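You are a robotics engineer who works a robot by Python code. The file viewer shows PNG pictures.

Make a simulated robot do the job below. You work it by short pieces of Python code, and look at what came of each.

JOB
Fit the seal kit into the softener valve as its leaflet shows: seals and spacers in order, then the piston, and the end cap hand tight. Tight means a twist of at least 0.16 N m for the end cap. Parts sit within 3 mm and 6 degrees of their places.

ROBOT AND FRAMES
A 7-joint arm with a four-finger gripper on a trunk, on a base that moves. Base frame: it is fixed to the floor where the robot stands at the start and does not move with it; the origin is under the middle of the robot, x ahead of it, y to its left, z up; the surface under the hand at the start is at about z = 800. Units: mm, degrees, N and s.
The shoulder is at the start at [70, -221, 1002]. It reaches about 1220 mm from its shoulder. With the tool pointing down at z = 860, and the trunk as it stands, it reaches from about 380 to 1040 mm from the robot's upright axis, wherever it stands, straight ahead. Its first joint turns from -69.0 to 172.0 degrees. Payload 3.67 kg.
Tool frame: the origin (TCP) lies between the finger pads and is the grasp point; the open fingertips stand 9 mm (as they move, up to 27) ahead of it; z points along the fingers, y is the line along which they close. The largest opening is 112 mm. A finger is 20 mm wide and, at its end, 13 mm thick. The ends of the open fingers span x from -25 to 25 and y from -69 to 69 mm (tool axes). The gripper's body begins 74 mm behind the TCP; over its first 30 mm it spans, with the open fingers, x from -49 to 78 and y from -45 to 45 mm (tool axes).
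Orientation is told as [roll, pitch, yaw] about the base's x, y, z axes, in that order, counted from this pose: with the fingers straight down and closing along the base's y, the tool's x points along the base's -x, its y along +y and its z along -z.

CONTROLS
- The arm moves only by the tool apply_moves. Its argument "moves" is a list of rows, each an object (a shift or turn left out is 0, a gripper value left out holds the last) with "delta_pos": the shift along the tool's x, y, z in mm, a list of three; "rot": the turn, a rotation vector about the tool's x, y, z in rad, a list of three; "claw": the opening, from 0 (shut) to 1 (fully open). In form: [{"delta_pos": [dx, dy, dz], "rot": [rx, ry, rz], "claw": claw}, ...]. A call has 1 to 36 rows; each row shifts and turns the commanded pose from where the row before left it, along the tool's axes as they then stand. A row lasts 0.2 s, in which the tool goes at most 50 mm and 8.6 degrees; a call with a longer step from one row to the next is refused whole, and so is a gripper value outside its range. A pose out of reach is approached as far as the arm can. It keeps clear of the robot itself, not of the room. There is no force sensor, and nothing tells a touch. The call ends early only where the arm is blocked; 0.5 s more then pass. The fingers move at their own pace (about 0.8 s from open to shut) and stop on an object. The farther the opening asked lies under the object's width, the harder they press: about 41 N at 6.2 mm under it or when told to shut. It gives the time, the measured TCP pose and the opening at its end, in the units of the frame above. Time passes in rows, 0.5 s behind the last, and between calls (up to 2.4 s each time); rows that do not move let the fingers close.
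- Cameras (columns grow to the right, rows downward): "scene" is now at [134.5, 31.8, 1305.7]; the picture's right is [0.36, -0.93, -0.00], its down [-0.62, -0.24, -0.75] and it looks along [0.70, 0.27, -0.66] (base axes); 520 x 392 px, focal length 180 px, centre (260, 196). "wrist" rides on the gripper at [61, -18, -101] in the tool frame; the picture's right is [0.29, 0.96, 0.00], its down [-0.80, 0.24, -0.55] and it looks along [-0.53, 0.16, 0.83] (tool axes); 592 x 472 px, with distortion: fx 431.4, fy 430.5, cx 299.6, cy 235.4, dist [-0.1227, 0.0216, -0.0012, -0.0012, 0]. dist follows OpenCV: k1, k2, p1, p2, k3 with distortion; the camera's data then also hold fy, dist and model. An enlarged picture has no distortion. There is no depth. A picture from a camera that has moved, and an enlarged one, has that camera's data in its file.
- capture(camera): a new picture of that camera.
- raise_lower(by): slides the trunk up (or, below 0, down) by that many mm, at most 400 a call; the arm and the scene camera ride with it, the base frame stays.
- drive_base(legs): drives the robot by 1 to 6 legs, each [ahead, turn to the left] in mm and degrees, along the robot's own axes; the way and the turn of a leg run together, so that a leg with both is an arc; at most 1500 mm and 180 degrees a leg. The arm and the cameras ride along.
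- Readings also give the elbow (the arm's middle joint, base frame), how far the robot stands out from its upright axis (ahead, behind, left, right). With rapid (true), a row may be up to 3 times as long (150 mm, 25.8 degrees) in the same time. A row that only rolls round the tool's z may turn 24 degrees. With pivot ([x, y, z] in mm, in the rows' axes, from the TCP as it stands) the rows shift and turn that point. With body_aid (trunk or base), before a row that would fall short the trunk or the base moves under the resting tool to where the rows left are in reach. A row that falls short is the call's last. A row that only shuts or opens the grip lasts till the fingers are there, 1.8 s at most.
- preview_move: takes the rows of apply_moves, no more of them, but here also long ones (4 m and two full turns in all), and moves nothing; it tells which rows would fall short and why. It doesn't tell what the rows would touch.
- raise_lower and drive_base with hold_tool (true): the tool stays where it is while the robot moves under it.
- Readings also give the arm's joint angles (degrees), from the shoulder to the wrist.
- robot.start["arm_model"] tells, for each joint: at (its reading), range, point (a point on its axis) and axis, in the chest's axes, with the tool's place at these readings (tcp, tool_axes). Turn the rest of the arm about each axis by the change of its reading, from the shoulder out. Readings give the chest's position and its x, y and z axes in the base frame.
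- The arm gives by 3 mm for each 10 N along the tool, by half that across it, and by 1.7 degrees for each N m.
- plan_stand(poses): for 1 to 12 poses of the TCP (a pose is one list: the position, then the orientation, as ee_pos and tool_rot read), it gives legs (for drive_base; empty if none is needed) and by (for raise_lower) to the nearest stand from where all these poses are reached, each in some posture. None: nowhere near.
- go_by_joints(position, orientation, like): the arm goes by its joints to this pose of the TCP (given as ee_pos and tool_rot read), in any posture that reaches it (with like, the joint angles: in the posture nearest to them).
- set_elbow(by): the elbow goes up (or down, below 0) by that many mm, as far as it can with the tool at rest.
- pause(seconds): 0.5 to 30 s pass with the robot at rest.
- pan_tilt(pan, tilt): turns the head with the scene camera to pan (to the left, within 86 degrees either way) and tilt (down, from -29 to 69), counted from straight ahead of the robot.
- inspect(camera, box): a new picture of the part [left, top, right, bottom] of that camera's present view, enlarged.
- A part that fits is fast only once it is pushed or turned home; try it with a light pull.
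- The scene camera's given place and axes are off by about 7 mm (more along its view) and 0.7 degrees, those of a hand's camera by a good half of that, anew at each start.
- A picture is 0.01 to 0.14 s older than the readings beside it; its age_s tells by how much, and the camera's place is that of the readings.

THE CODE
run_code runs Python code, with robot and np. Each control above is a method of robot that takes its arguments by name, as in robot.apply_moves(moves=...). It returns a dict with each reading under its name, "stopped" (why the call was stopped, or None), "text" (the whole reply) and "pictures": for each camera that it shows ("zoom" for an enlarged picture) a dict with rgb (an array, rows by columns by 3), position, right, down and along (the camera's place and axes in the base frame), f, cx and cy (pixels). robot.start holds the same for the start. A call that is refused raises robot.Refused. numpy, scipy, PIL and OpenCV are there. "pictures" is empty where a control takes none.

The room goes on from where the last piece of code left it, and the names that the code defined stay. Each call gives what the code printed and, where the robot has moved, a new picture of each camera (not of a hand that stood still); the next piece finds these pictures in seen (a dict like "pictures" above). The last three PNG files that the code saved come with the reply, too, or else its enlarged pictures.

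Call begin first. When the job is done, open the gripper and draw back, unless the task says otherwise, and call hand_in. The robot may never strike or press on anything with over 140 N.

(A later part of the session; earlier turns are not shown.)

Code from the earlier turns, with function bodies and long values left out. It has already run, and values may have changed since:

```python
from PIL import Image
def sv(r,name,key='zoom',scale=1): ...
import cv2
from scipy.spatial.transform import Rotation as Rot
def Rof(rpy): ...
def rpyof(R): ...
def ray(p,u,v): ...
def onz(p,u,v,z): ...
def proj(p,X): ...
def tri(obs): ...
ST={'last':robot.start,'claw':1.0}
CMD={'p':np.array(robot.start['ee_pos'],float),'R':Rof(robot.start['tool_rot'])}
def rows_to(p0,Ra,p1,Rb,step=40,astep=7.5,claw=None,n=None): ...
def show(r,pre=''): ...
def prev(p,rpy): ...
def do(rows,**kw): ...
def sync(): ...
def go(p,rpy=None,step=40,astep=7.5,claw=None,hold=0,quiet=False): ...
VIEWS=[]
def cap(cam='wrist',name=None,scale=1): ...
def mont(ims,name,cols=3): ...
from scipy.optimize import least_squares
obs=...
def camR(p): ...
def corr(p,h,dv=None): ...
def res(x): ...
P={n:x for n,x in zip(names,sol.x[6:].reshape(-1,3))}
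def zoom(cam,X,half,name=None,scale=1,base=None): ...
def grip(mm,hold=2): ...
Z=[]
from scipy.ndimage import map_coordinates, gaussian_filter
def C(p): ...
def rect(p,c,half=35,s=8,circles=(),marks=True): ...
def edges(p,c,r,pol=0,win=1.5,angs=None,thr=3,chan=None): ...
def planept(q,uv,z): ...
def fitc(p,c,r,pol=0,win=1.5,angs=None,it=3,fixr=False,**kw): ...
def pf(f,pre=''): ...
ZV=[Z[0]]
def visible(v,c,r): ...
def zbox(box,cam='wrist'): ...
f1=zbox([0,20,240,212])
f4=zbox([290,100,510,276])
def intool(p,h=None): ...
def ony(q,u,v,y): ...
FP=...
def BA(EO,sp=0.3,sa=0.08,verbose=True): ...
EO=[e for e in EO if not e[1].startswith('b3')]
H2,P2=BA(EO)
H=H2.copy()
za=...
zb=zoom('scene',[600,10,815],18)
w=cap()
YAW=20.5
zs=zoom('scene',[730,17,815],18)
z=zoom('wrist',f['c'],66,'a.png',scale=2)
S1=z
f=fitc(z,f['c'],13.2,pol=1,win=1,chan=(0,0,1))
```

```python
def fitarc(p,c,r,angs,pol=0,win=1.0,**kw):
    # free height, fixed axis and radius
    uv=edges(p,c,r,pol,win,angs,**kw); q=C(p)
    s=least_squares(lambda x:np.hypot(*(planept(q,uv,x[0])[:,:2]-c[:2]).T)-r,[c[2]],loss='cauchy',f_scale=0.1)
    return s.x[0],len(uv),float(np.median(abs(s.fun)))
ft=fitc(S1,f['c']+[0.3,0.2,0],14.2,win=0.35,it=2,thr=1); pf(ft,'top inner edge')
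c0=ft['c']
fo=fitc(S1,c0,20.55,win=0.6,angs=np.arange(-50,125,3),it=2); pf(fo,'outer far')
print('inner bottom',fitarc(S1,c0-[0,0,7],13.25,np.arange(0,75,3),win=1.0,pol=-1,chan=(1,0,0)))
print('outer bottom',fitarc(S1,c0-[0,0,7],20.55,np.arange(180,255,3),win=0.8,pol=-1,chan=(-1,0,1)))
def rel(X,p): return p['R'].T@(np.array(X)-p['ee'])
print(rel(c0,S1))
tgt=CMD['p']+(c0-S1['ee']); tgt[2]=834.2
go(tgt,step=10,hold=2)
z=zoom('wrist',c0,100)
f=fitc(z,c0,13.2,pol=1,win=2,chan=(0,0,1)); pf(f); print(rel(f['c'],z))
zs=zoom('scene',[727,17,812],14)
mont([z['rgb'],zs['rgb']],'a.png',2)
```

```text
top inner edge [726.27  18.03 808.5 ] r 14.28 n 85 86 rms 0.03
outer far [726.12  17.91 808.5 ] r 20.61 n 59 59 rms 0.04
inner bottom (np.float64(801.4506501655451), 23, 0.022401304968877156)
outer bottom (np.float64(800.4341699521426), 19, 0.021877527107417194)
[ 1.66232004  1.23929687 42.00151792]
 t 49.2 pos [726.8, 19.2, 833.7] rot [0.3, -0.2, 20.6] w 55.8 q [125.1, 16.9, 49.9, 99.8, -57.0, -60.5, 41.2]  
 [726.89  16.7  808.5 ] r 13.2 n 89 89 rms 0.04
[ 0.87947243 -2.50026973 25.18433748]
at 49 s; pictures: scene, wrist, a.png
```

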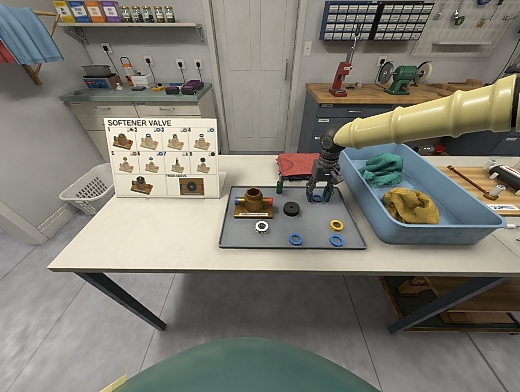

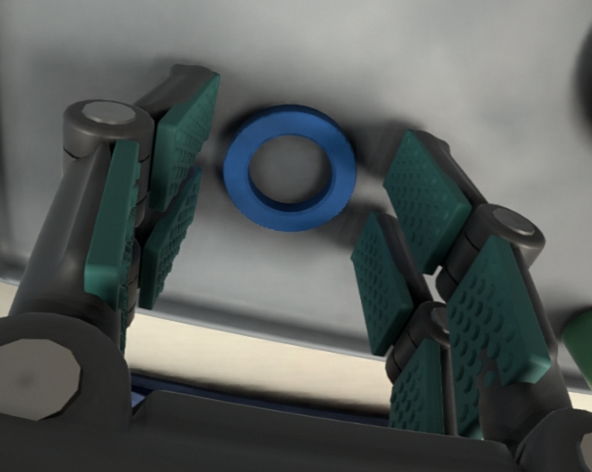

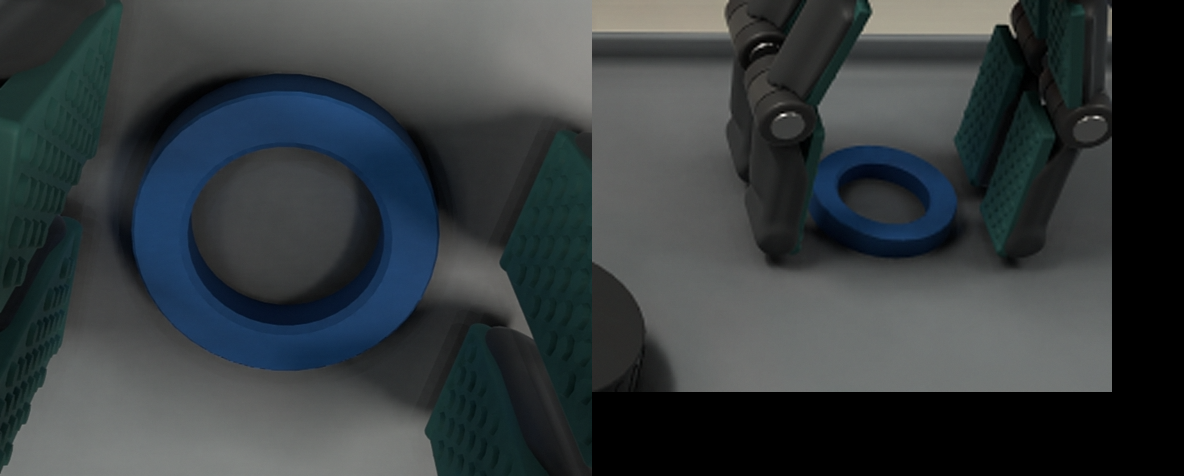

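```python
def frame(n):
    n=np.array(n,float);n/=np.linalg.norm(n); a=np.array([1.,0,0]);a-=n*(a@n);a/=np.linalg.norm(a); return a,np.cross(n,a),n
def edges3(p,q,c,n,r,angs,win,pol=0,chan=None,thr=2,img=None):
    a_,b_,n=frame(n); t=np.arange(-win-.2,win+.2,0.04); A=np.radians(np.array(angs))
    if img is None: img=gaussian_filter(p['rgb'].astype(float),(0.8,0.8,0))
    dirs=np.outer(np.cos(A),a_)+np.outer(np.sin(A),b_)
    pts=c+dirs[:,None,:]*(r+t)[None,:,None]; uv=proj(q,pts.reshape(-1,3)).reshape(len(A),len(t),2)
    I=np.stack([map_coordinates(img[...,k],[uv[...,1],uv[...,0]],order=1,mode='nearest') for k in range(3)],-1)
    I=gaussian_filter(I,(0,2,0)); g=np.gradient(I,axis=1)/0.04
    m=(g@np.array(chan,float))*(pol or 1) if chan is not None else (np.linalg.norm(g,axis=2) if pol==0 else pol*g.mean(2))
    k=5+np.argmax(m[:,5:-5],1); i=np.arange(len(A))
    ok=(m[i,k]>thr)&(k>5)&(k<len(t)-6)&(uv[...,0].min(1)>2)&(uv[...,1].min(1)>2)&(uv[...,0].max(1)<img.shape[1]-3)&(uv[...,1].max(1)<img.shape[0]-3)
    return uv[i,k][ok]
def dirs_of(q,uv):
    if q.get('dist') is not None: return np.array([ray(q,u,v)[1] for u,v in uv])
    return np.outer((uv[:,0]-q['cx'])/q['f'],q['right'])+np.outer((uv[:,1]-q['cy'])/q['f'],q['down'])+np.array(q['along'])
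def fitpose(p,c,model,free_tilt=False,wins=(2,0.8,0.4),n0=(0,0,1),fixz=False,draw=False):
    # model: list of (r, dz, (a0,a1) relative to the direction away from the camera, pol, chan)
    q=C(p); c=np.array(c,float); n0=np.array(n0,float); t=n0[:2]/n0[2]; o=np.array(q['position'])
    img=gaussian_filter(p['rgb'].astype(float),(0.8,0.8,0))
    az=np.degrees(np.arctan2(c[1]-o[1],c[0]-o[0]))
    for wi,win in enumerate(wins):
        n=np.r_[t,1];n/=np.linalg.norm(n); D=[]
        for r,dz,(a0,a1),pol,chan in model:
            uv=edges3(p,q,c+n*dz,n,r,az+np.arange(a0,a1,3),win,pol,chan,img=img)
            if len(uv): D.append((r,dz,dirs_of(q,uv),uv))
        ft=free_tilt and wi>0
        def f(x):
            cc=x[:3].copy(); 
            if fixz: cc[2]=c[2]
            n=np.r_[x[3:5] if ft else t,1];n/=np.linalg.norm(n); out=[]
            for r,dz,d,_ in D:
                c2=cc+n*dz; Y=o+d*(((c2-o)@n)/(d@n))[:,None]; out.append(np.linalg.norm(Y-c2,axis=1)-r)
            return np.concatenate(out)
        s=least_squares(f,np.r_[c,t] if ft else c,loss='cauchy',f_scale=0.08 if wi else 0.2,x_scale=[1,1,1,.03,.03] if ft else 1)
        c=np.r_[s.x[:2],c[2] if fixz else s.x[2]]
        if ft: t=s.x[3:5]
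    ok=abs(s.fun)<0.15; n=np.r_[t,1];n/=np.linalg.norm(n)
    out=dict(c=c,n=n,tilt=np.degrees(t),k=int(ok.sum()),N=len(ok),rms=float(np.sqrt(np.mean(s.fun[ok]**2))),rel=rel(c,p))
    if draw:
        im=np.ascontiguousarray(np.clip(255*(p['rgb']/255.)**0.7,0,255).astype(np.uint8))
        for (u,v),g in zip(np.concatenate([d[3] for d in D]),ok): cv2.circle(im,(int(round(u)),int(round(v))),1,(0,255,0) if g else (255,0,0),-1)
        out['im']=im
    return out
def pp(f,pre=''): print(pre,'c',f['c'].round(2),'rel',f['rel'].round(2),'tilt',f['tilt'].round(1),'n',f['k'],f['N'],'rms',round(f['rms'],3))
BL=(-1,0,1)
SEAL=[(13.25,-1,(105,255),1,BL),(13.25,-1,(-65,65),1,(0,0.5,1)),(20.6,-0.4,(-85,85),-1,BL),(20.6,-0.4,(125,235),-1,(0,0.5,1))]
pp(fitpose(S1,c0,SEAL),'high'); g=fitpose(z,f['c'],SEAL,draw=True); pp(g,'now'); pp(fitpose(z,f['c'],SEAL,True),'now')
Image.fromarray(g['im']).save('a.png')
xy=CMD['p'][:2]+(g['c']-z['ee'])[:2]
for zc in (832,830,828,826,824):
    r=go([*xy,zc],hold=1,quiet=True); z=zoom('wrist',g['c'],100); g=fitpose(z,g['c'],SEAL); pp(g,f"{zc} {r['ee_pos']} {r['tool_rot']}")
    if r['ee_pos'][2]-zc>4: break
zs=zoom('scene',[727,17,812],14,'b.png')
```

```text
high c [726.12  17.92 808.9 ] rel [ 1.83  1.19 41.6 ] tilt [0. 0.] n 178 178 rms 0.028
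now c [726.98  16.77 809.23] rel [ 0.77 -2.47 24.46] tilt [0. 0.] n 179 179 rms 0.029
now c [727.02  16.8  809.1 ] rel [ 0.72 -2.45 24.58] tilt [-0.2 -0.1] n 179 179 rms 0.029
832 [728.0, 16.0, 833.2] [0.3, -0.2, 20.7] c [726.64  18.25 808.88] rel [ 0.56  2.46 24.33] tilt [0. 0.] n 178 178 rms 0.029
830 [727.6, 14.9, 830.0] [0.3, -0.2, 20.7] c [727.3   17.09 808.87] rel [-0.42  2.05 21.14] tilt [0. 0.] n 180 180 rms 0.03
828 [727.8, 14.9, 829.6] [0.2, -0.2, 20.6] c [727.97  17.73 809.24] rel [-1.09  2.52 20.38] tilt [0. 0.] n 181 181 rms 0.031
826 [727.8, 14.9, 829.5] [-0.1, -0.2, 20.6] c [727.4   18.98 809.11] rel [-0.99  4.   20.39] tilt [0. 0.] n 180 180 rms 0.031
824 [727.8, 14.9, 829.5] [-0.1, -0.2, 20.6] c [727.41  18.97 809.15] rel [-1.    3.99 20.35] tilt [0. 0.] n 180 180 rms 0.029
at 52 s; pictures: scene, wrist, a.png, b.png
```

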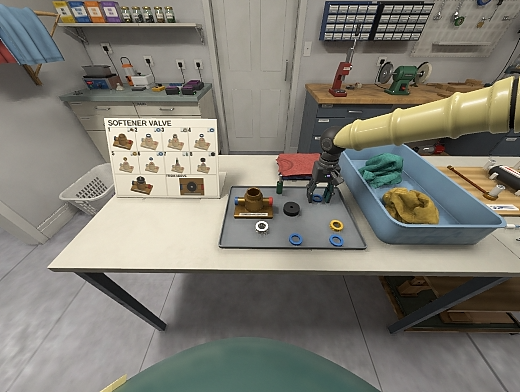

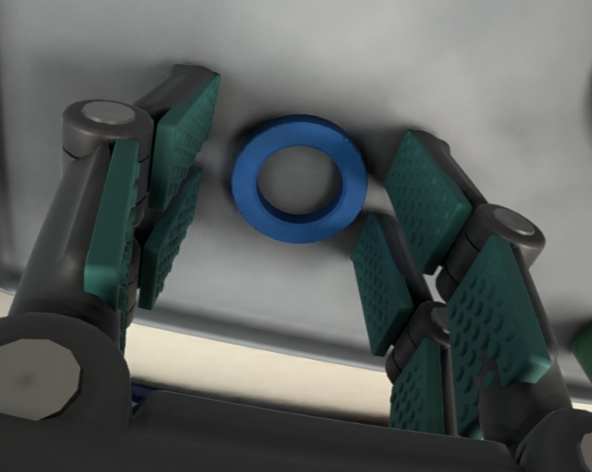

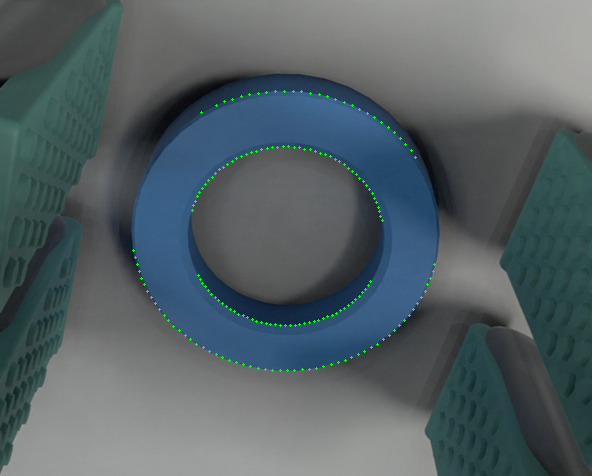

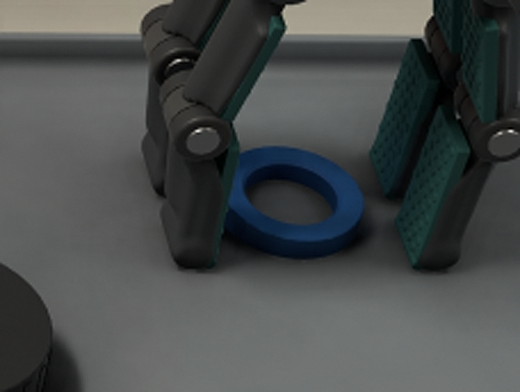

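```python
import time
go([*xy,850],step=10,hold=1)
cr=g['c'].copy(); base=CMD['p'].copy(); Rb=CMD['R'].copy()
def meas_seal(c,tilt=False,half=100,**kw):
    z=zoom('wrist',c,half); g=fitpose(z,c,SEAL,tilt,**kw); g['z']=z; return g
t0=time.time()
for dx,dy in [(0,0),(0,.5),(0,1),(0,1.5),(0,2),(0,3),(0,2.5),(0,2),(0,1.5),(0,1),(0,0),(0,0),(.5,0),(1,0),(2,0),(1.5,0),(1,0),(0,0)]:
    r=go(base+Rb@[dx,dy,0],hold=1,quiet=True); g=meas_seal(cr,wins=(3,1,.4))
    print((dx,dy),'read',(Rb.T@(np.array(r['ee_pos'])-base)).round(1),r['tool_rot'],'cam',(-g['rel']+[0,0,41]).round(2),r['joint angles'],r['chest position'])
print(time.time()-t0)
```

```text
 t 52.8 pos [727.6, 15.1, 851.8] rot [0.0, -0.3, 20.6] w 55.8 q [126.0, 17.5, 50.4, 99.6, -56.5, -61.9, 40.7]  
(0, 0) read [ 0.5 -0.  -1.4] [0.0, -0.3, 20.6] cam [-1.53 -3.54 -1.75] [125.9, 17.5, 50.4, 99.6, -56.4, -61.9, 40.7] [0.9, -1.2, 1002.2]
(0, 0.5) read [ 0.2  1.4 -0.4] [0.0, -0.3, 20.6] cam [-0.2  -1.14  0.31] [125.9, 17.4, 50.4, 99.6, -56.4, -61.8, 40.7] [0.9, -1.1, 1002.2]
(0, 1) read [ 0.2  1.4 -0.4] [0.0, -0.3, 20.6] cam [-0.23 -1.18  0.41] [125.9, 17.4, 50.4, 99.6, -56.4, -61.8, 40.7] [0.9, -1.2, 1002.2]
(0, 1.5) read [0.6 1.6 0.8] [0.0, -0.3, 20.6] cam [ 0.76 -2.23  2.49] [125.9, 17.3, 50.4, 99.6, -56.4, -61.8, 40.7] [0.9, -1.1, 1002.2]
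(0, 2) read [ 0.2  1.8 -0.9] [0.0, -0.3, 20.6] cam [-0.16 -1.22 -0.95] [125.9, 17.2, 50.4, 99.6, -56.4, -61.8, 40.8] [0.9, -1.1, 1002.2]
(0, 3) read [ 0.8  3.6 -0.7] [0.0, -0.3, 20.6] cam [ 0.43  1.24 -0.52] [126.0, 17.2, 50.5, 99.5, -56.3, -61.8, 40.8] [0.9, -1.1, 1002.2]
(0, 2.5) read [ 0.9  3.5 -0.6] [0.0, -0.3, 20.6] cam [ 0.53  1.13 -0.5 ] [126.0, 17.2, 50.5, 99.5, -56.3, -61.8, 40.8] [0.9, -1.2, 1002.2]
(0, 2) read [ 0.8  3.3 -0.4] [0.0, -0.3, 20.6] cam [ 0.41  0.86 -0.23] [125.9, 17.2, 50.5, 99.5, -56.3, -61.8, 40.8] [0.9, -1.2, 1002.2]
(0, 1.5) read [ 0.1  1.4 -0.8] [0.0, -0.3, 20.6] cam [-0.4  -0.75 -0.54] [125.9, 17.3, 50.4, 99.5, -56.3, -61.8, 40.7] [0.9, -1.2, 1002.2]
(0, 1) read [ 0.1  1.5 -0.8] [0.0, -0.3, 20.6] cam [-0.34 -0.76 -0.49] [125.9, 17.3, 50.4, 99.5, -56.3, -61.8, 40.7] [0.9, -1.2, 1002.2]
(0, 0) read [-0.2  1.7 -2. ] [0.0, -0.3, 20.6] cam [-1.03 -1.89 -2.31] [126.0, 17.3, 50.3, 99.6, -56.3, -61.8, 40.6] [0.9, -1.0, 1002.2]
(0, 0) read [-0.1  1.6 -2. ] [0.0, -0.3, 20.6] cam [-0.94 -2.04 -2.28] [126.0, 17.3, 50.3, 99.6, -56.3, -61.8, 40.6] [0.9, -1.2, 1002.2]
(0.5, 0) read [-0.1  1.6 -1.9] [0.0, -0.3, 20.6] cam [-0.96 -1.97 -2.22] [126.0, 17.3, 50.3, 99.6, -56.3, -61.8, 40.6] [0.9, -1.2, 1002.2]
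(1, 0) read [ 1.8  0.  -1.3] [0.0, -0.3, 20.6] cam [ 0.97 -2.66 -1.35] [126.1, 17.4, 50.3, 99.7, -56.3, -61.7, 40.7] [0.9, -1.2, 1002.2]
(2, 0) read [ 2.1  0.9 -0.9] [0.0, -0.3, 20.7] cam [ 2.57 -1.87 -1.43] [126.1, 17.5, 50.2, 99.9, -56.4, -61.7, 40.7] [0.9, -1.2, 1002.2]
(1.5, 0) read [ 1.9  0.7 -0.9] [0.0, -0.3, 20.6] cam [ 2.4  -2.07 -1.47] [126.1, 17.5, 50.2, 99.9, -56.4, -61.7, 40.7] [0.9, -1.2, 1002.2]
(1, 0) read [ 1.7  0.8 -0.1] [0.0, -0.3, 20.6] cam [ 0.69 -2.45  0.95] [126.1, 17.4, 50.2, 99.8, -56.3, -61.7, 40.7] [0.8, -1.3, 1002.2]
(0, 0) read [-0.6 -0.2  0.4] [0.0, -0.3, 20.6] cam [-0.56 -2.49 -0.21] [126.0, 17.3, 50.2, 99.6, -56.3, -61.7, 40.5] [1.0, -1.1, 1002.2]
50.57337045669556
at 62 s; pictures: scene, wrist, 171_zoom.png, 174_zoom.png, 177_zoom.png
```

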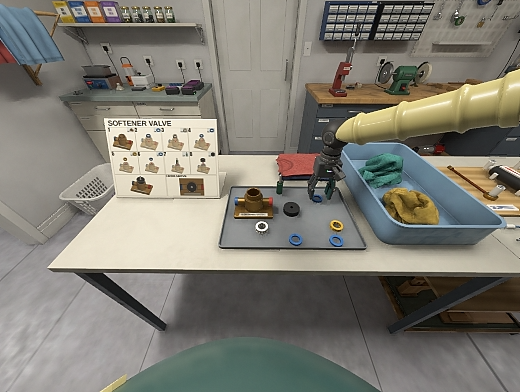

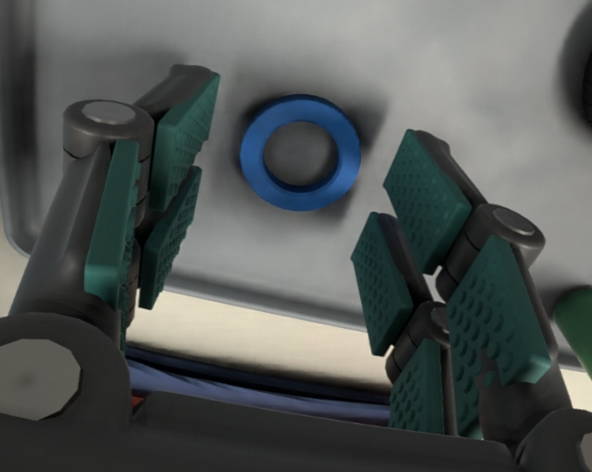

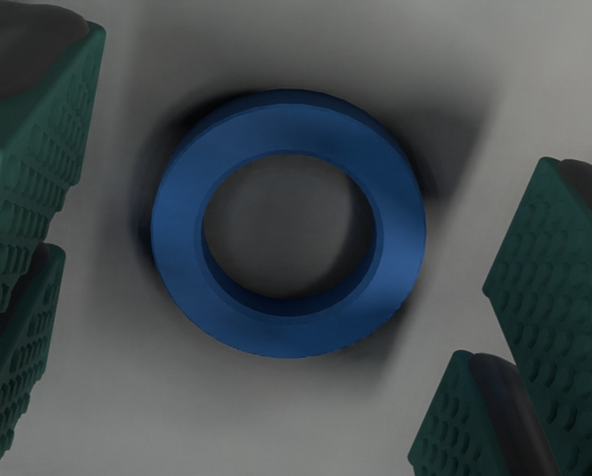

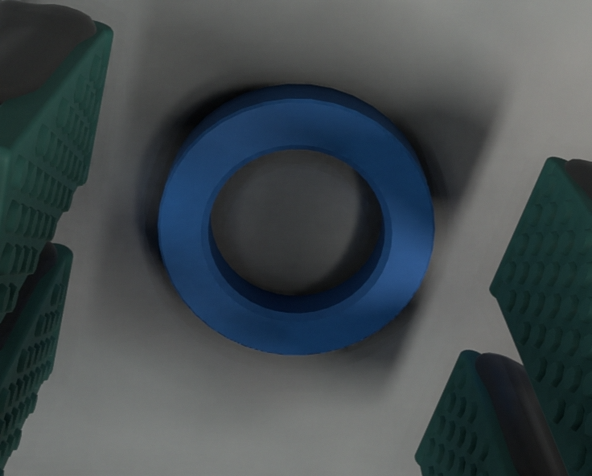

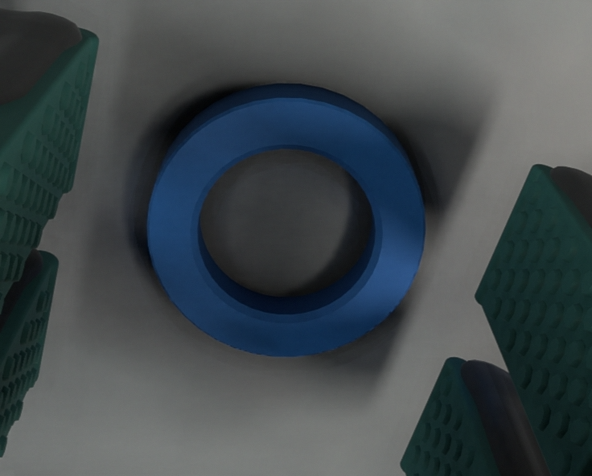

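```python
def rep(tag,r):
    ST['last']=r; g=meas_seal(cr,wins=(3,1,.4))
    print(tag,'t',r['time'],'read',(Rb.T@(np.array(r['ee_pos'])-base)).round(1),r['tool_rot'],'cam',(-g['rel']+[0,0,41]).round(2),g['c'].round(1),r['joint angles'])
for k in range(3): rep('pause',robot.pause(seconds=1.5))
for k in range(3): rep('zero',do([{'delta_pos':[0,0,0]}]*4))
rep('up',go(base+[0,0,120],hold=3,quiet=True))
rep('pause',robot.pause(seconds=2))
rep('down',go(base,step=20,hold=3,quiet=True))
for k in range(2): rep('pause',robot.pause(seconds=2))
Image.fromarray(np.zeros((8,8,3),np.uint8)).save('a.png')
```

```text
pause t 63.7 read [-0.4 -0.3  0.3] [0.0, -0.3, 20.6] cam [-0.33 -2.48 -0.29] [727.7  17.6 808.4] [126.0, 17.3, 50.2, 99.6, -56.3, -61.7, 40.6]
pause t 65.2 read [-0.4 -0.3  0.3] [0.0, -0.3, 20.6] cam [-0.32 -2.48 -0.28] [727.7  17.6 808.4] [126.0, 17.3, 50.2, 99.6, -56.3, -61.7, 40.6]
pause t 66.7 read [-0.4 -0.3  0.3] [0.0, -0.3, 20.6] cam [-0.32 -2.48 -0.28] [727.7  17.6 808.4] [126.0, 17.3, 50.2, 99.6, -56.3, -61.7, 40.6]
zero t 67.5 read [-0.4 -0.3  0.3] [0.0, -0.3, 20.6] cam [-0.32 -2.48 -0.27] [727.7  17.6 808.4] [126.0, 17.3, 50.2, 99.6, -56.3, -61.7, 40.6]
zero t 68.4 read [-0.4 -0.3  0.3] [0.0, -0.3, 20.6] cam [-0.32 -2.47 -0.29] [727.7  17.6 808.4] [126.0, 17.3, 50.2, 99.6, -56.3, -61.7, 40.6]
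zero t 69.3 read [-0.4 -0.3  0.3] [0.0, -0.3, 20.6] cam [-0.32 -2.48 -0.28] [727.7  17.6 808.4] [126.0, 17.3, 50.2, 99.6, -56.3, -61.7, 40.6]
up t 70.6 read [-0.000e+00 -1.000e-01 -1.204e+02] [0.0, -0.3, 20.6] cam [  -1.42   -1.2  -120.36] [727.3  16.2 809. ] [132.1, 18.7, 54.5, 95.9, -50.3, -71.2, 37.0]
pause t 72.6 read [  -0.3    0.5 -119.5] [0.0, -0.3, 20.6] cam [  -1.65   -0.52 -119.5 ] [727.4  16.2 809. ] [132.1, 18.7, 54.5, 95.9, -50.3, -71.2, 37.0]
down t 74.5 read [-0.3  0.7 -1.2] [0.0, -0.3, 20.7] cam [-1.49 -2.56 -0.76] [726.2  18.1 809.4] [126.1, 17.3, 50.2, 99.5, -56.2, -61.7, 40.5]
pause t 76.5 read [-0.3  0.5 -1.3] [0.0, -0.3, 20.6] cam [-1.43 -2.78 -0.89] [726.2  18.2 809.4] [126.1, 17.3, 50.2, 99.5, -56.2, -61.7, 40.5]
pause t 78.5 read [-0.3  0.6 -1.3] [0.0, -0.3, 20.6] cam [-1.48 -2.68 -0.9 ] [726.2  18.2 809.4] [126.1, 17.3, 50.2, 99.5, -56.2, -61.7, 40.5]
at 79 s; pictures: scene, wrist, a.png
```

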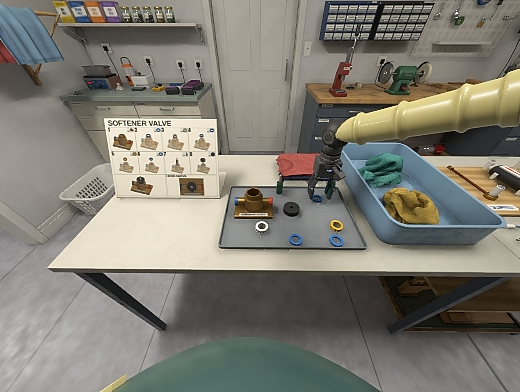

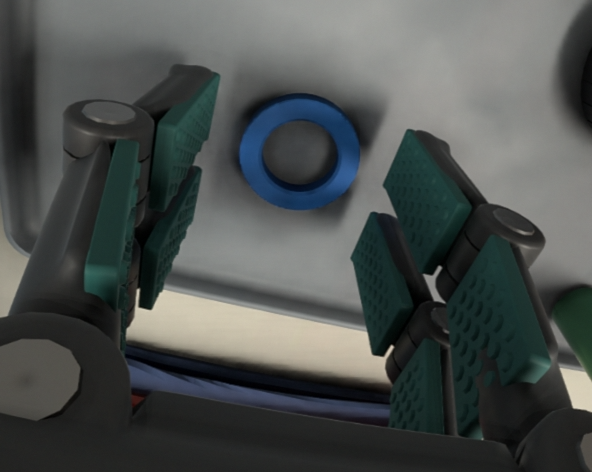

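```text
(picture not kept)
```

```python
def settle(t=1.0):
    r=robot.pause(seconds=t); ST['last']=r; return r
def servo(meas,want,tol,maxit=14,gain=0.7,maxstep=6,tag=''):
    # meas() gives the fit of a fixed thing; want: its place in the tool frame
    want=np.array(want,float); tol=np.array(tol,float)
    for k in range(maxit):
        settle(1.2); g=meas(); e=g['rel']-want
        print(tag,k,'err',e.round(2),'n',g['k'],g['N'],'rot',ST['last']['tool_rot'])
        if g['k']<0.6*g['N'] or g['k']<40: print('poor fit'); return g,False
        if (abs(e)<=tol).all(): return g,True
        d=np.clip(e*gain,-maxstep,maxstep)
        go(CMD['p']+CMD['R']@d,quiet=True)
    settle(1.2); g=meas(); return g,bool((abs(g['rel']-want)<=tol).all())
def ms():
    global cr
    g=meas_seal(cr,wins=(3.5,1,.4)); cr=g['c'].copy(); return g
def blank(): Image.fromarray(np.zeros((8,8,3),np.uint8)).save('a.png')
cr=np.array([727,17.6,809.])
go([727,17.3,834],step=8)
g,ok=servo(ms,[0,0,24.7],[0.9,1.2,0.5])
if ok:
    grip(37.3,hold=3); settle()
    g=meas_seal(cr,True,wins=(3,1,.4),draw=True); pp(g,'held')
    zs=zoom('scene',[727,17,812],14)
    mont([g['im'],zs['rgb']],'a.png',2)
```

```text
t 79.4 pos [726.8, 16.7, 834.3] rot [0.0, -0.2, 20.6] w 55.8 q [125.0, 17.0, 50.0, 99.9, -57.3, -60.7, 41.4]  
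 0 err [-0.99  1.54  1.66] n 178 178 rot [0.0, -0.3, 20.6]
 1 err [ 0.3  -0.17 -1.5 ] n 179 179 rot [0.0, -0.3, 20.6]
 2 err [-0.88 -1.12 -0.46] n 179 179 rot [0.0, -0.3, 20.6]
 t 85.3 pos [726.1, 19.4, 834.0] rot [0.2, -0.1, 20.6] w 39.6 q [125.0, 16.9, 50.0, 99.8, -57.1, -60.7, 41.3]  
held c [726.32  19.69 810.59] rel [-0.26  0.2  23.41] tilt [-0.1  0. ] n 174 178 rms 0.038
at 86 s; pictures: scene, wrist, a.png
```

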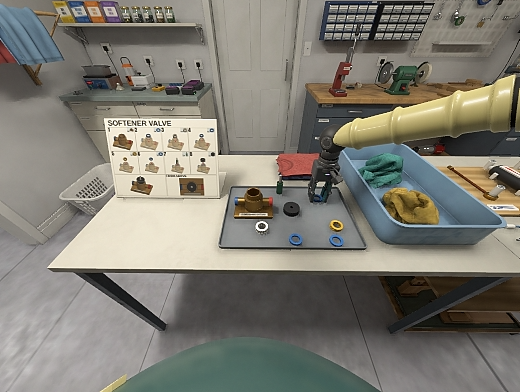

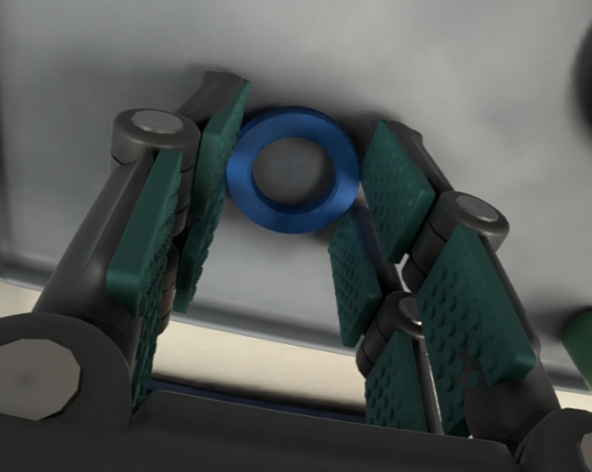

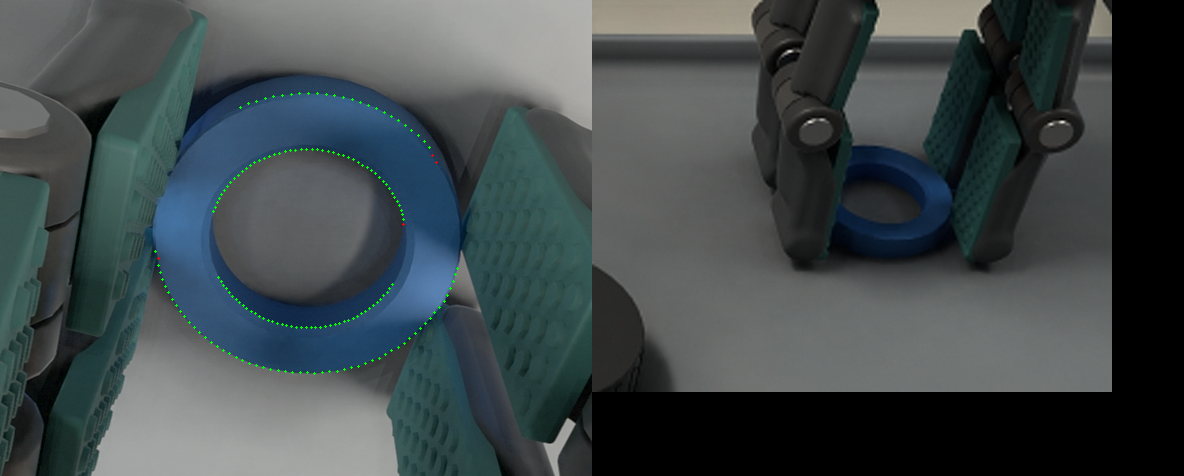

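```python
for z in ZV[2:]:
    f=fitc(z,P['valve'],24.6,win=2.5,pol=-1,it=4); pf(f,'outer'); c=f['c']
    f2=fitc(z,c,22.6,win=0.7,pol=1); pf(f2,'chamfer top')
    q=C(z); az=np.degrees(np.arctan2(c[1]-q['position'][1],c[0]-q['position'][0]))
    f3=fitc(z,c-[0,0,1.5],21.1,win=0.8,pol=1,angs=az+np.arange(-110,110,3)); pf(f3,'bore')
    uv=f3['uv']; s=least_squares(lambda x:np.hypot(*(planept(q,uv,x[0])[:,:2]-c[:2]).T)-x[1],[c[2]-1.5,21]); print('bore z,r',s.x-[c[2],0])
    try:
        for zz in (-50,-55,-60,-65): print(zz,fitarc(z,c+[0,0,zz],s.x[1],az+np.arange(-35,35,3),win=2,pol=-1))
    except Exception as e: print(e)
go(CMD['p']+[0,0,20],step=10)
go([726,19,960],step=30)
go([582.4,232,945],step=30,hold=1); settle()
held=rel(g['c'],g['z'])
def hc(): return np.array(ST['last']['ee_pos'])+Rof(ST['last']['tool_rot'])@held
z=zoom('wrist',hc(),120); g=fitpose(z,hc(),SEAL,True,wins=(1.5,.7,.4),draw=True); pp(g,'held')
zs=zoom('scene',[582,232,900],18)
mont([g['im'],zs['rgb']],'a.png',2)
```

```text
outer [582.09 232.63 889.06] r 24.71 n 89 90 rms 0.06
chamfer top [582.11 232.65 889.06] r 22.81 n 90 90 rms 0.03
bore [582.11 232.66 887.56] r 21.31 n 74 74 rms 0.03
bore z,r [-1.45738174 21.30652175]
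too many indices for array: array is 1-dimensional, but 2 were indexed
outer [583.26 232.6  889.06] r 24.42 n 84 85 rms 0.07
chamfer top [583.27 232.6  889.06] r 22.58 n 90 90 rms 0.03
bore [583.25 232.59 887.56] r 21.13 n 74 74 rms 0.03
bore z,r [-1.49152875 21.12541884]
too many indices for array: array is 1-dimensional, but 2 were indexed
 t 87.2 pos [727.9, 18.8, 854.5] rot [0.2, -0.2, 20.7] w 39.6 q [126.4, 17.1, 50.4, 99.5, -55.8, -61.9, 40.5]  
 t 88.4 pos [726.4, 18.0, 960.4] rot [0.2, -0.1, 20.7] w 39.6 q [131.8, 18.5, 54.4, 96.6, -50.7, -70.3, 37.6]  
 t 90.7 pos [581.1, 231.6, 943.5] rot [0.3, -0.2, 20.6] w 39.6 q [134.1, 0.5, 62.6, 99.4, -45.3, -64.0, 56.3]  
held c [581.05 232.84 918.43] rel [-0.36  0.55 24.97] tilt [-0.7 -1.6] n 85 101 rms 0.066
at 92 s; pictures: scene, wrist, a.png
```

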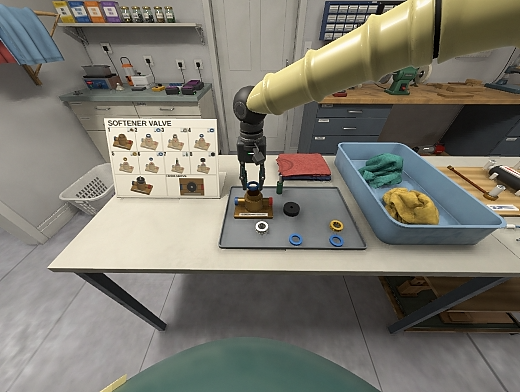

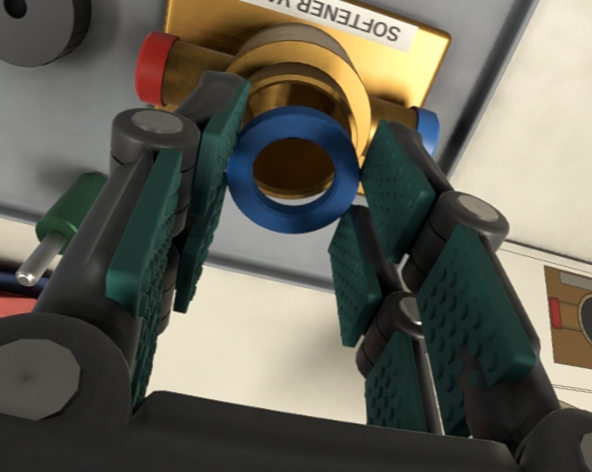

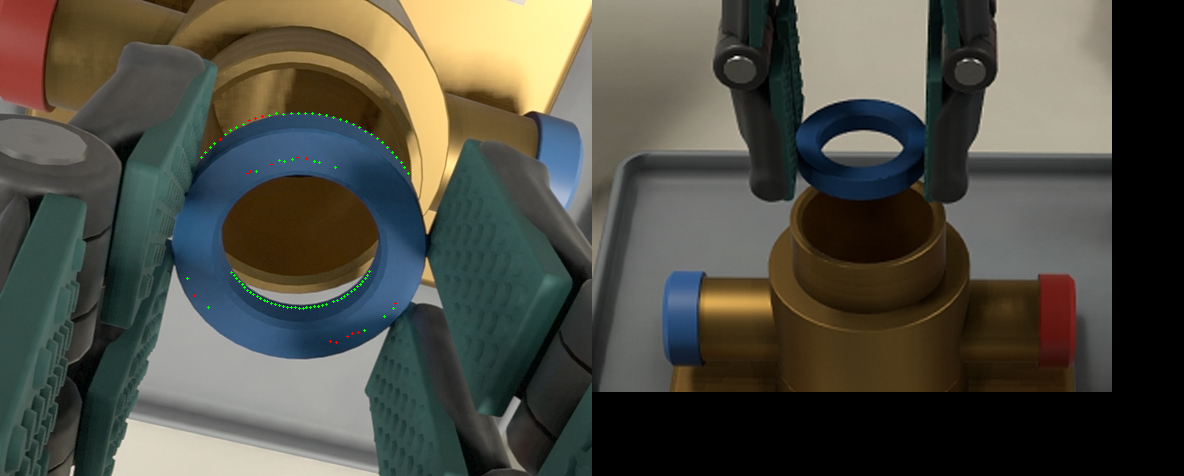

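```python
print(held,intool(z)['position'],intool(z)['along'],z['f'],z['cx'],z['cy'],z['ee'],ST['last']['ee_pos'],z['age_s'])
print(intool(S1)['position'],intool(S1)['along'])
z=zoom('wrist',hc(),120); print(intool(z)['position'])
def overlay(p,circs,gam=0.7):
    im=np.ascontiguousarray(np.clip(255*(p['rgb']/255.)**gam,0,255).astype(np.uint8)); q=C(p)
    for c,r,col in circs:
        a=np.radians(np.arange(0,360,5))
        for u,v in proj(q,np.c_[c[0]+r*np.cos(a),c[1]+r*np.sin(a),np.full(len(a),c[2])]): cv2.circle(im,(int(round(u)),int(round(v))),1,col,-1)
    return im
Image.fromarray(overlay(z,[(hc(),20.6,(0,255,0)),(hc()-[0,0,1],13.25,(0,255,0)),(P['valve'],24.6,(255,0,0))])).save('a.png')
```

```text
[-0.26482833  0.2005156  23.41461977] [ 55.7430588  -13.83586508 -97.90139957] [-0.53280866  0.15658768  0.83162205] 817.6 311.7 361.9 [580.9 232.1 943.4] [580.9, 232.1, 943.4] 0.023
[ 57.81357493 -15.06878357 -95.04993403] [-0.5323897   0.1566125   0.83188565]
[ 55.7430588  -13.83586508 -97.90139957]
at 92 s; pictures: a.png
```

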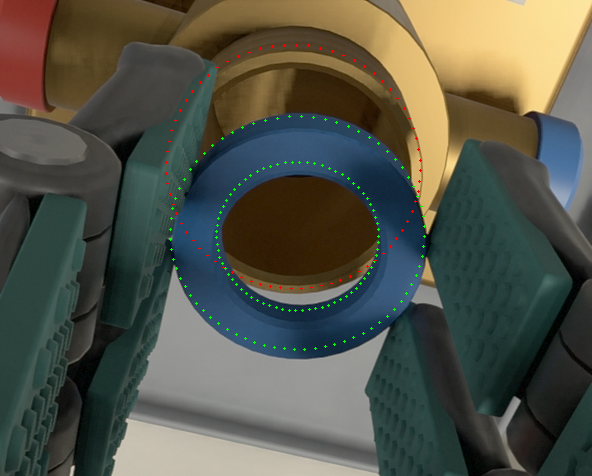

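```python
r=robot.capture(camera='wrist'); print({k:v for k,v in r.items() if k not in('pictures',)})
L=[]
for p in VIEWS+ZV+[f1,f4]:
    L.append(np.r_[p['R'].T@(np.array(p['position'])-p['ee']),np.degrees(Rot.from_matrix(p['R'].T@camR(p)).as_rotvec())])
L=np.array(L); print(L.round(2))
```

```text
{'stopped': None, 'text': 'taken', 'taken': ''}
[[  59.9   -17.98 -102.67  -29.01  -21.49   71.06]
 [  60.52  -18.1  -101.11  -28.9   -21.37   70.95]
 [  60.    -19.18 -101.17  -29.01  -21.44   71.11]
 [  60.27  -17.16 -101.22  -28.94  -21.4    70.78]
 [  62.33  -19.31 -100.03  -28.97  -21.6    70.83]
 [  62.29  -17.38 -100.34  -28.92  -21.54   70.86]
 [  61.73  -18.12 -100.79  -28.84  -21.53   71.18]
 [  61.45  -18.   -101.4   -29.1   -21.48   71.1 ]
 [  61.13  -19.68 -101.31  -28.82  -21.54   71.05]
 [  62.64  -19.24 -101.46  -28.79  -21.49   71.19]
 [  61.41  -17.92 -101.02  -28.79  -21.66   70.96]
 [  61.13  -19.68 -101.31  -28.82  -21.54   71.05]
 [  60.65  -18.32 -100.84  -28.7   -21.35   71.06]
 [  60.9   -18.88 -100.79  -28.96  -21.36   70.93]
 [  61.25  -19.45 -101.55  -28.77  -21.31   71.03]
 [  61.43  -18.71 -103.03  -28.82  -21.61   71.08]
 [  61.4   -18.92 -103.03  -28.85  -21.54   71.01]]
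at 92 s; pictures: none, as the robot has not moved
```

```python
MP=np.array([61.,-18,-101]); MR=Rot.from_rotvec(np.radians(L[:,3:].mean(0))).as_matrix(); print(MR.T.round(3))
def tie(p):
    U,_,Vt=np.linalg.svd(camR(p)); Rc=U@Vt
    p['R']=Rc@MR.T; p['ee']=np.array(p['position'])-p['R']@MP; return p
for p in VIEWS+ZV+Z+[S1]+[x[0] for x in FP]: tie(p)
Hold=H.copy()
H2,P2=BA(EO,sp=0.6,sa=0.1)
_zoom=zoom
def zoom(cam,X,half,name=None,scale=1,base=None):
    p=_zoom(cam,X,half,name,scale,base)
    return tie(p) if cam=='wrist' else p
_cap=cap
def cap(cam='wrist',name=None,scale=1):
    p=_cap(cam,name,scale); return tie(p) if cam=='wrist' else p
H=H2.copy(); P.update({k:v.copy() for k,v in P2.items()})
gz=tie(g_z) if 'g_z' in globals() else None
z=zoom('wrist',hc(),120)
def tw(p,v): return p['ee']+p['R']@np.array(v,float)
best=None
for dz in (20,22,24):
  for dx in (-2,0,2):
    try: g=fitpose(z,tw(z,[dx,0,dz]),SEAL,True,wins=(2,.8,.4),draw=True)
    except Exception: continue
    if best is None or g['k']>best['k']: best=g
pp(best,'held'); Image.fromarray(best['im']).save('a.png')
```

```text
[[ 0.288  0.958  0.   ]
 [-0.797  0.24  -0.554]
 [-0.531  0.16   0.832]]
H [ 1.25  1.31  5.84 -0.11  0.08  0.39] [0.29 0.47 0.97 0.11 0.11 0.11] g [ 8.43 25.82 55.92 20.98 24.66  5.05] [0.68 0.85 0.37 0.2  0.19 0.17]
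b1 [504.    53.94 809.83] [0.44 0.39 1.24]
b2 [546.71 -67.65 809.99] [0.52 0.63 1.26]
cap [625.12  98.75 823.68] [0.46 0.41 1.27]
valve [582.63 231.6  890.11] [0.44 0.41 1.17]
white [504.85 170.24 820.46] [0.46 0.55 1.33]
yel [606.38 -62.88 815.74] [0.61 0.68 1.52]
{'b1': 20.5, 'b1_i': 13.45, 'b2': 20.51, 'b2_i': 13.42, 'cap_i': 5.6, 'valve': 24.71, 'white': 20.63, 'white_i': 13.37, 'yel': 20.59, 'yel_i': 13.38}
[0.31 0.59 0.75 0.08 0.08 0.05]
[-0.3  0.3 -1.  -2.7 -0.6  0.3 -0.2  0.2 -1.2  0.2 -0.7  1.3 -0.3 -0.8
  1.2 -1.5  0.1  0.8  0.9 -0.3  0.1  4.1 -0.6 -0.7  0.4 -1.3]
held c [582.29 232.79 922.85] rel [-0.06 -0.07 23.24] tilt [0.  0.3] n 161 178 rms 0.058
at 92 s; pictures: a.png
```

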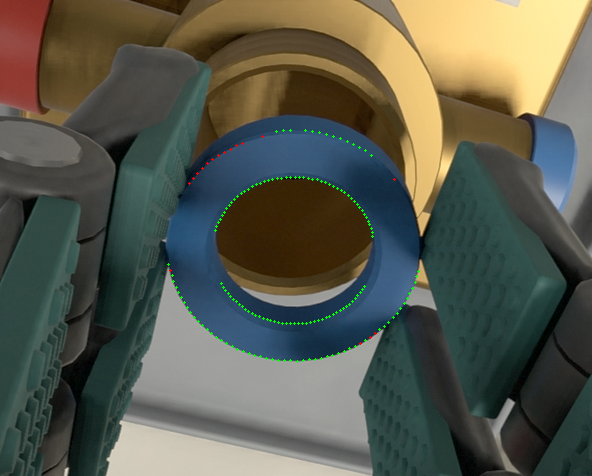

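```python
HELD=dict(rel=best['rel'].copy(),ro=20.6,ri=13.25,h=8,w=39.6)
def occl(p,q,pts):
    o=p['R'].T@(np.array(q['position'])-p['ee']); T=(pts-p['ee'])@p['R']; D=T-o; bad=np.zeros(len(pts),bool)
    w=ST['last']['width']
    for zz in np.arange(-30,28.1,2.0):
        s=(zz-o[2])/D[:,2]; Y=o+D*s[:,None]
        bad|=(s<1.0)&(abs(Y[:,0])<25.8)&(abs(Y[:,1])>w/2-1.2)&(abs(Y[:,1])<w/2+(14 if zz>-2 else 19))
    if HELD:
        for zz in np.linspace(0,HELD['h'],max(5,int(HELD['h']/1.5))):
            s=(HELD['rel'][2]+zz-o[2])/D[:,2]; Y=o+D*s[:,None]; rr=np.hypot(Y[:,0]-HELD['rel'][0],Y[:,1]-HELD['rel'][1])
            bad|=(s<1.0)&(rr<HELD['ro']+0.4)&(rr>HELD['ri']-0.4)
    return bad
_edges3=edges3
def edges3(p,q,c,n,r,angs,win,pol=0,chan=None,thr=2,img=None):
    if OCC[0] and p.get('cam','wrist')=='wrist':
        a_,b_,n=frame(n); A=np.radians(np.array(angs)); dirs=np.outer(np.cos(A),a_)+np.outer(np.sin(A),b_)
        bad=occl(p,q,c+dirs*(r-win*.7))|occl(p,q,c+dirs*(r+win*.7)); angs=np.array(angs)[~bad]
        if len(angs)==0: return np.zeros((0,2))
    return _edges3(p,q,c,n,r,angs,win,pol,chan,thr,img)
OCC=[False]
VALVE=[(24.65,0,(-180,180),0,None),(22.75,0,(-180,180),0,None),(21.25,-1.5,(-180,180),0,None)]
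def search(z,c,model,span=2.4,zs=(0,),wins=(0.7,0.5,0.35),**kw):
    best=None
    for dz in zs:
      for dx in np.arange(-span,span+.01,1.2):
        for dy in np.arange(-span,span+.01,1.2):
            try: g=fitpose(z,c+np.array([dx,dy,dz]),model,wins=wins,**kw)
            except Exception: continue
            if best is None or g['k']>best['k']: best=g
    return best
def mv(half=120,**kw):
    z=zoom('wrist',P['valve'],half); OCC[0]=True
    try: g=search(z,P['valve'],VALVE,draw=True,**kw)
    finally: OCC[0]=False
    g['z']=z; return g
t0=time.time(); g=mv(); pp(g); print(time.time()-t0); Image.fromarray(g['im']).save('a.png')
base=CMD['p'].copy(); Rb=CMD['R'].copy()
for dx,dy in [(0,.5),(0,1),(0,2),(0,1.5),(0,1),(0,0),(.5,0),(1,0),(2,0),(1,0),(0,0)]:
    r=go(base+Rb@[dx,dy,0],hold=1,quiet=True); g=mv()
    print((dx,dy),'read',(Rb.T@(np.array(r['ee_pos'])-base)).round(1),r['tool_rot'],'cam',(-g['rel']).round(2),g['k'],g['N'])
```

```text
c [583.28 232.04 890.82] rel [-0.64 -1.2  55.27] tilt [0. 0.] n 172 176 rms 0.045
5.166614055633545
(0, 0.5) read [1.3 3.1 0.5] [0.2, -0.2, 20.7] cam [  1.63   2.07 -55.17] 156 160
(0, 1) read [1.3 2.9 0.5] [0.2, -0.1, 20.7] cam [  1.53   2.01 -55.11] 159 162
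(0, 2) read [ 0.9  2.9 -0.1] [0.2, -0.2, 20.6] cam [  1.33   2.96 -55.97] 164 169
(0, 1.5) read [ 1.   2.8 -0.1] [0.2, -0.2, 20.7] cam [  1.38   2.86 -55.9 ] 164 167
(0, 1) read [ 1.1  2.9 -0.1] [0.2, -0.2, 20.7] cam [  1.38   2.9  -55.88] 161 166
(0, 0) read [ 1.4  0.8 -0.5] [0.2, -0.1, 20.7] cam [  1.83   1.2  -55.47] 158 162
(0.5, 0) read [ 1.4  0.7 -0.6] [0.2, -0.1, 20.6] cam [  1.82   1.15 -55.53] 161 162
(1, 0) read [2.2 1.7 1.1] [0.2, -0.2, 20.7] cam [  2.8    1.08 -55.06] 137 139
(2, 0) read [ 3.6  1.5 -0.4] [0.2, -0.2, 20.7] cam [  3.76   0.87 -55.02] 124 126
(1, 0) read [1.2 1.1 0.2] [0.2, -0.1, 20.6] cam [  2.33   0.67 -56.04] 153 154
(0, 0) read [ 1.  -0.3 -1. ] [0.2, -0.1, 20.6] cam [  1.16   0.6  -55.67] 168 171
at 97 s; pictures: scene, wrist, a.png
```

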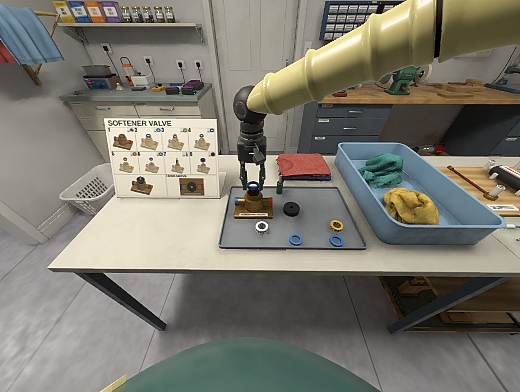

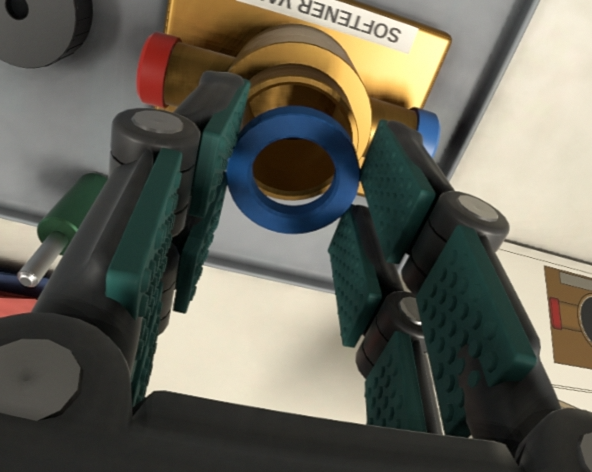

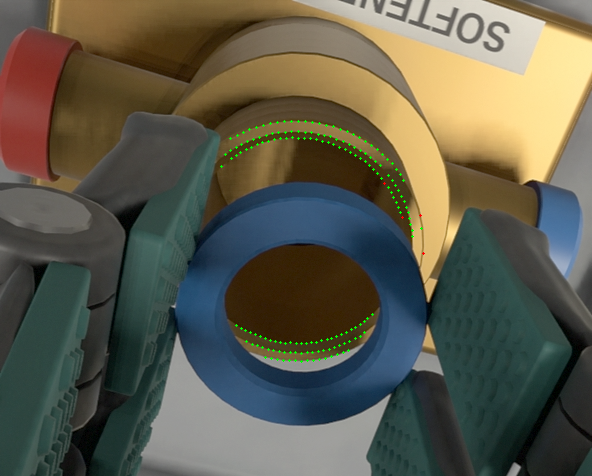

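```python
for z in ZV[2:]:
    g=search(z,P['valve'],VALVE,span=1.2); pp(g); c=g['c']; q=C(z); az=np.degrees(np.arctan2(c[1]-q['position'][1],c[0]-q['position'][0]))
    best=None
    for dz in (-14,-16,-18,-20):
      for rr in (32,33,34,35):
        uv=edges3(z,q,c+[0,0,dz],(0,0,1),rr,az+np.arange(80,280,3),0.8)
        if len(uv)<20: continue
        s=least_squares(lambda x:np.hypot(*(planept(q,uv,x[0])[:,:2]-c[:2]).T)-x[1],[c[2]+dz,rr],loss='cauchy',f_scale=0.1); k=(abs(s.fun)<0.15).sum()
        if best is None or k>best[0]: best=(k,s.x-[c[2],0])
    print('shoulder',best)
go(CMD['p']+CMD['R']@[-1.0,-0.6,20.5],step=8)
g,ok=servo(mv,[HELD['rel'][0],HELD['rel'][1],35],[0.35,0.35,1.2],gain=0.8)
zs=zoom('scene',[582,232,895],14)
mont([g['im'],zs['rgb']],'a.png',2)
```

```text
c [582.86 232.   891.24] rel [-49.79  15.35  60.86] tilt [0. 0.] n 342 344 rms 0.049
shoulder (np.int64(62), array([-19.59115735,  32.57706821]))
 c [582.8  231.96 889.64] rel [-41.87  11.47  60.58] tilt [0. 0.] n 337 354 rms 0.046
shoulder (np.int64(50), array([-19.63655394,  32.58609845]))
 t 98.3 pos [582.0, 233.1, 924.7] rot [0.2, -0.2, 20.7] w 39.6 q [133.2, 0.2, 61.7, 100.2, -46.4, -62.4, 56.9]  
 0 err [-0.57  0.03 -0.35] n 99 107 rot [0.2, -0.1, 20.7]
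 1 err [-0.63  0.05 -0.09] n 98 105 rot [0.2, -0.1, 20.7]
 2 err [ 0.49  0.24 -0.17] n 105 112 rot [0.2, -0.2, 20.7]
 3 err [ 0.49  0.25 -0.19] n 108 113 rot [0.2, -0.1, 20.7]
 4 err [-0.43 -0.59  0.71] n 93 100 rot [0.2, -0.1, 20.7]
 5 err [ 0.02 -0.18 -0.08] n 104 107 rot [0.2, -0.1, 20.7]
at 107 s; pictures: scene, wrist, a.png
```

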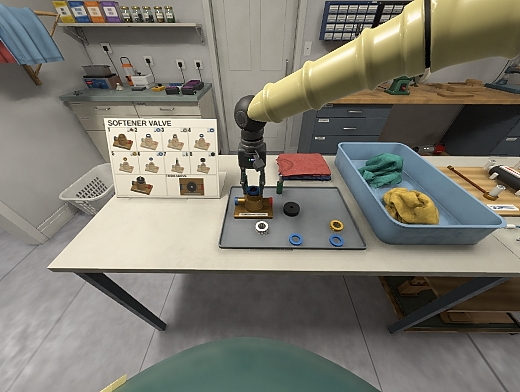

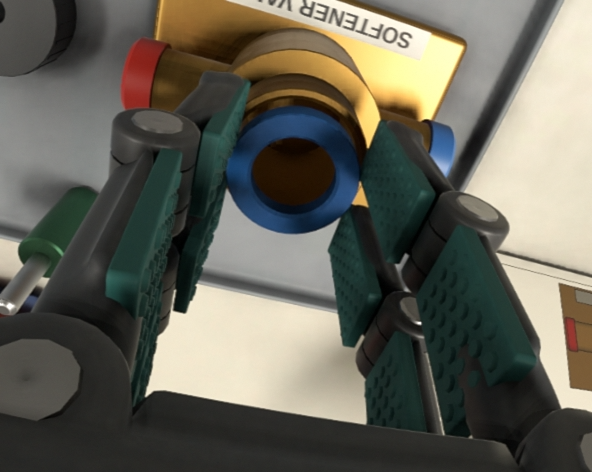

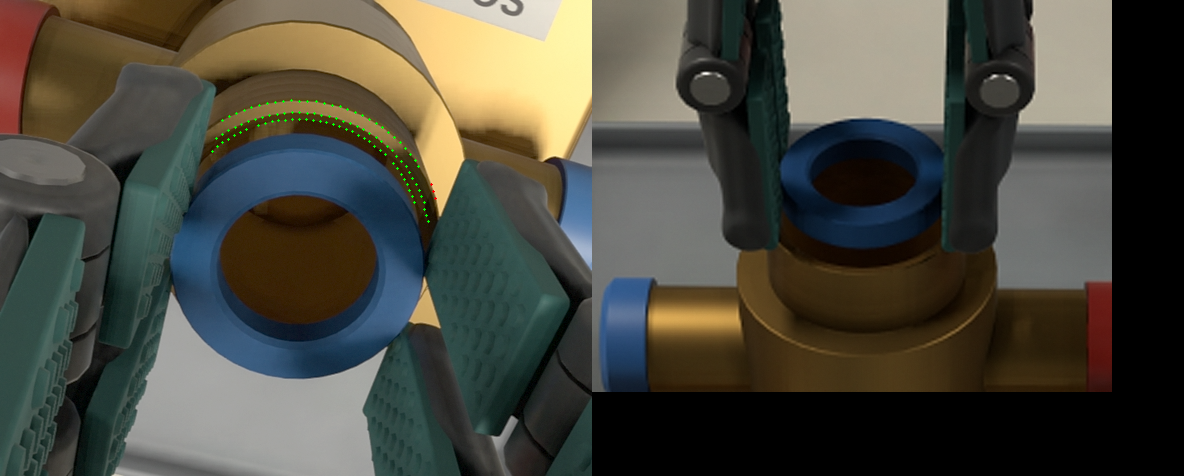

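```python
VALVE=[(24.65,0,(-180,180),0,None),(22.75,0,(-180,180),0,None),(21.25,-1.5,(-180,180),0,None),(32.58,-19.6,(100,260),0,None)]
def mv(half=120,span=1.2,**kw):
    z=zoom('wrist',P['valve'],half); OCC[0]=True
    try:
        g=search(z,P['valve'],VALVE,span=span,draw=True,**kw)
        if g['k']<0.85*g['N']: g=search(z,P['valve'],VALVE,span=2.4,zs=(-1.5,0,1.5),draw=True,**kw)
    finally: OCC[0]=False
    g['z']=z; return g
P['valve']=np.array([582.8,231.9,890.3])
g=mv(); pp(g)
go(CMD['p']+CMD['R']@[0,0,6.2],step=2); settle(1.2)
g=mv(); pp(g)
h=fitpose(g['z'],tw(g['z'],HELD['rel']),SEAL,True,wins=(1,.6,.4)); pp(h,'held')
zs=zoom('scene',[582,232,895],14)
mont([g['im'],zs['rgb']],'a.png',2)
```

```text
c [582.56 231.64 890.21] rel [-0.13 -0.18 35.25] tilt [0. 0.] n 141 147 rms 0.05
 t 108.3 pos [582.2, 232.0, 919.2] rot [0.2, -0.2, 20.7] w 39.6 q [133.0, -0.1, 61.3, 100.4, -46.6, -61.8, 57.0]  
 c [582.58 231.57 889.29] rel [-0.72 -0.04 29.16] tilt [0. 0.] n 130 131 rms 0.048
held c [581.93 231.25 895.39] rel [-2.000e-02 -9.000e-02  2.306e+01] tilt [-0.1  0.1] n 163 176 rms 0.041
at 110 s; pictures: scene, wrist, a.png
```

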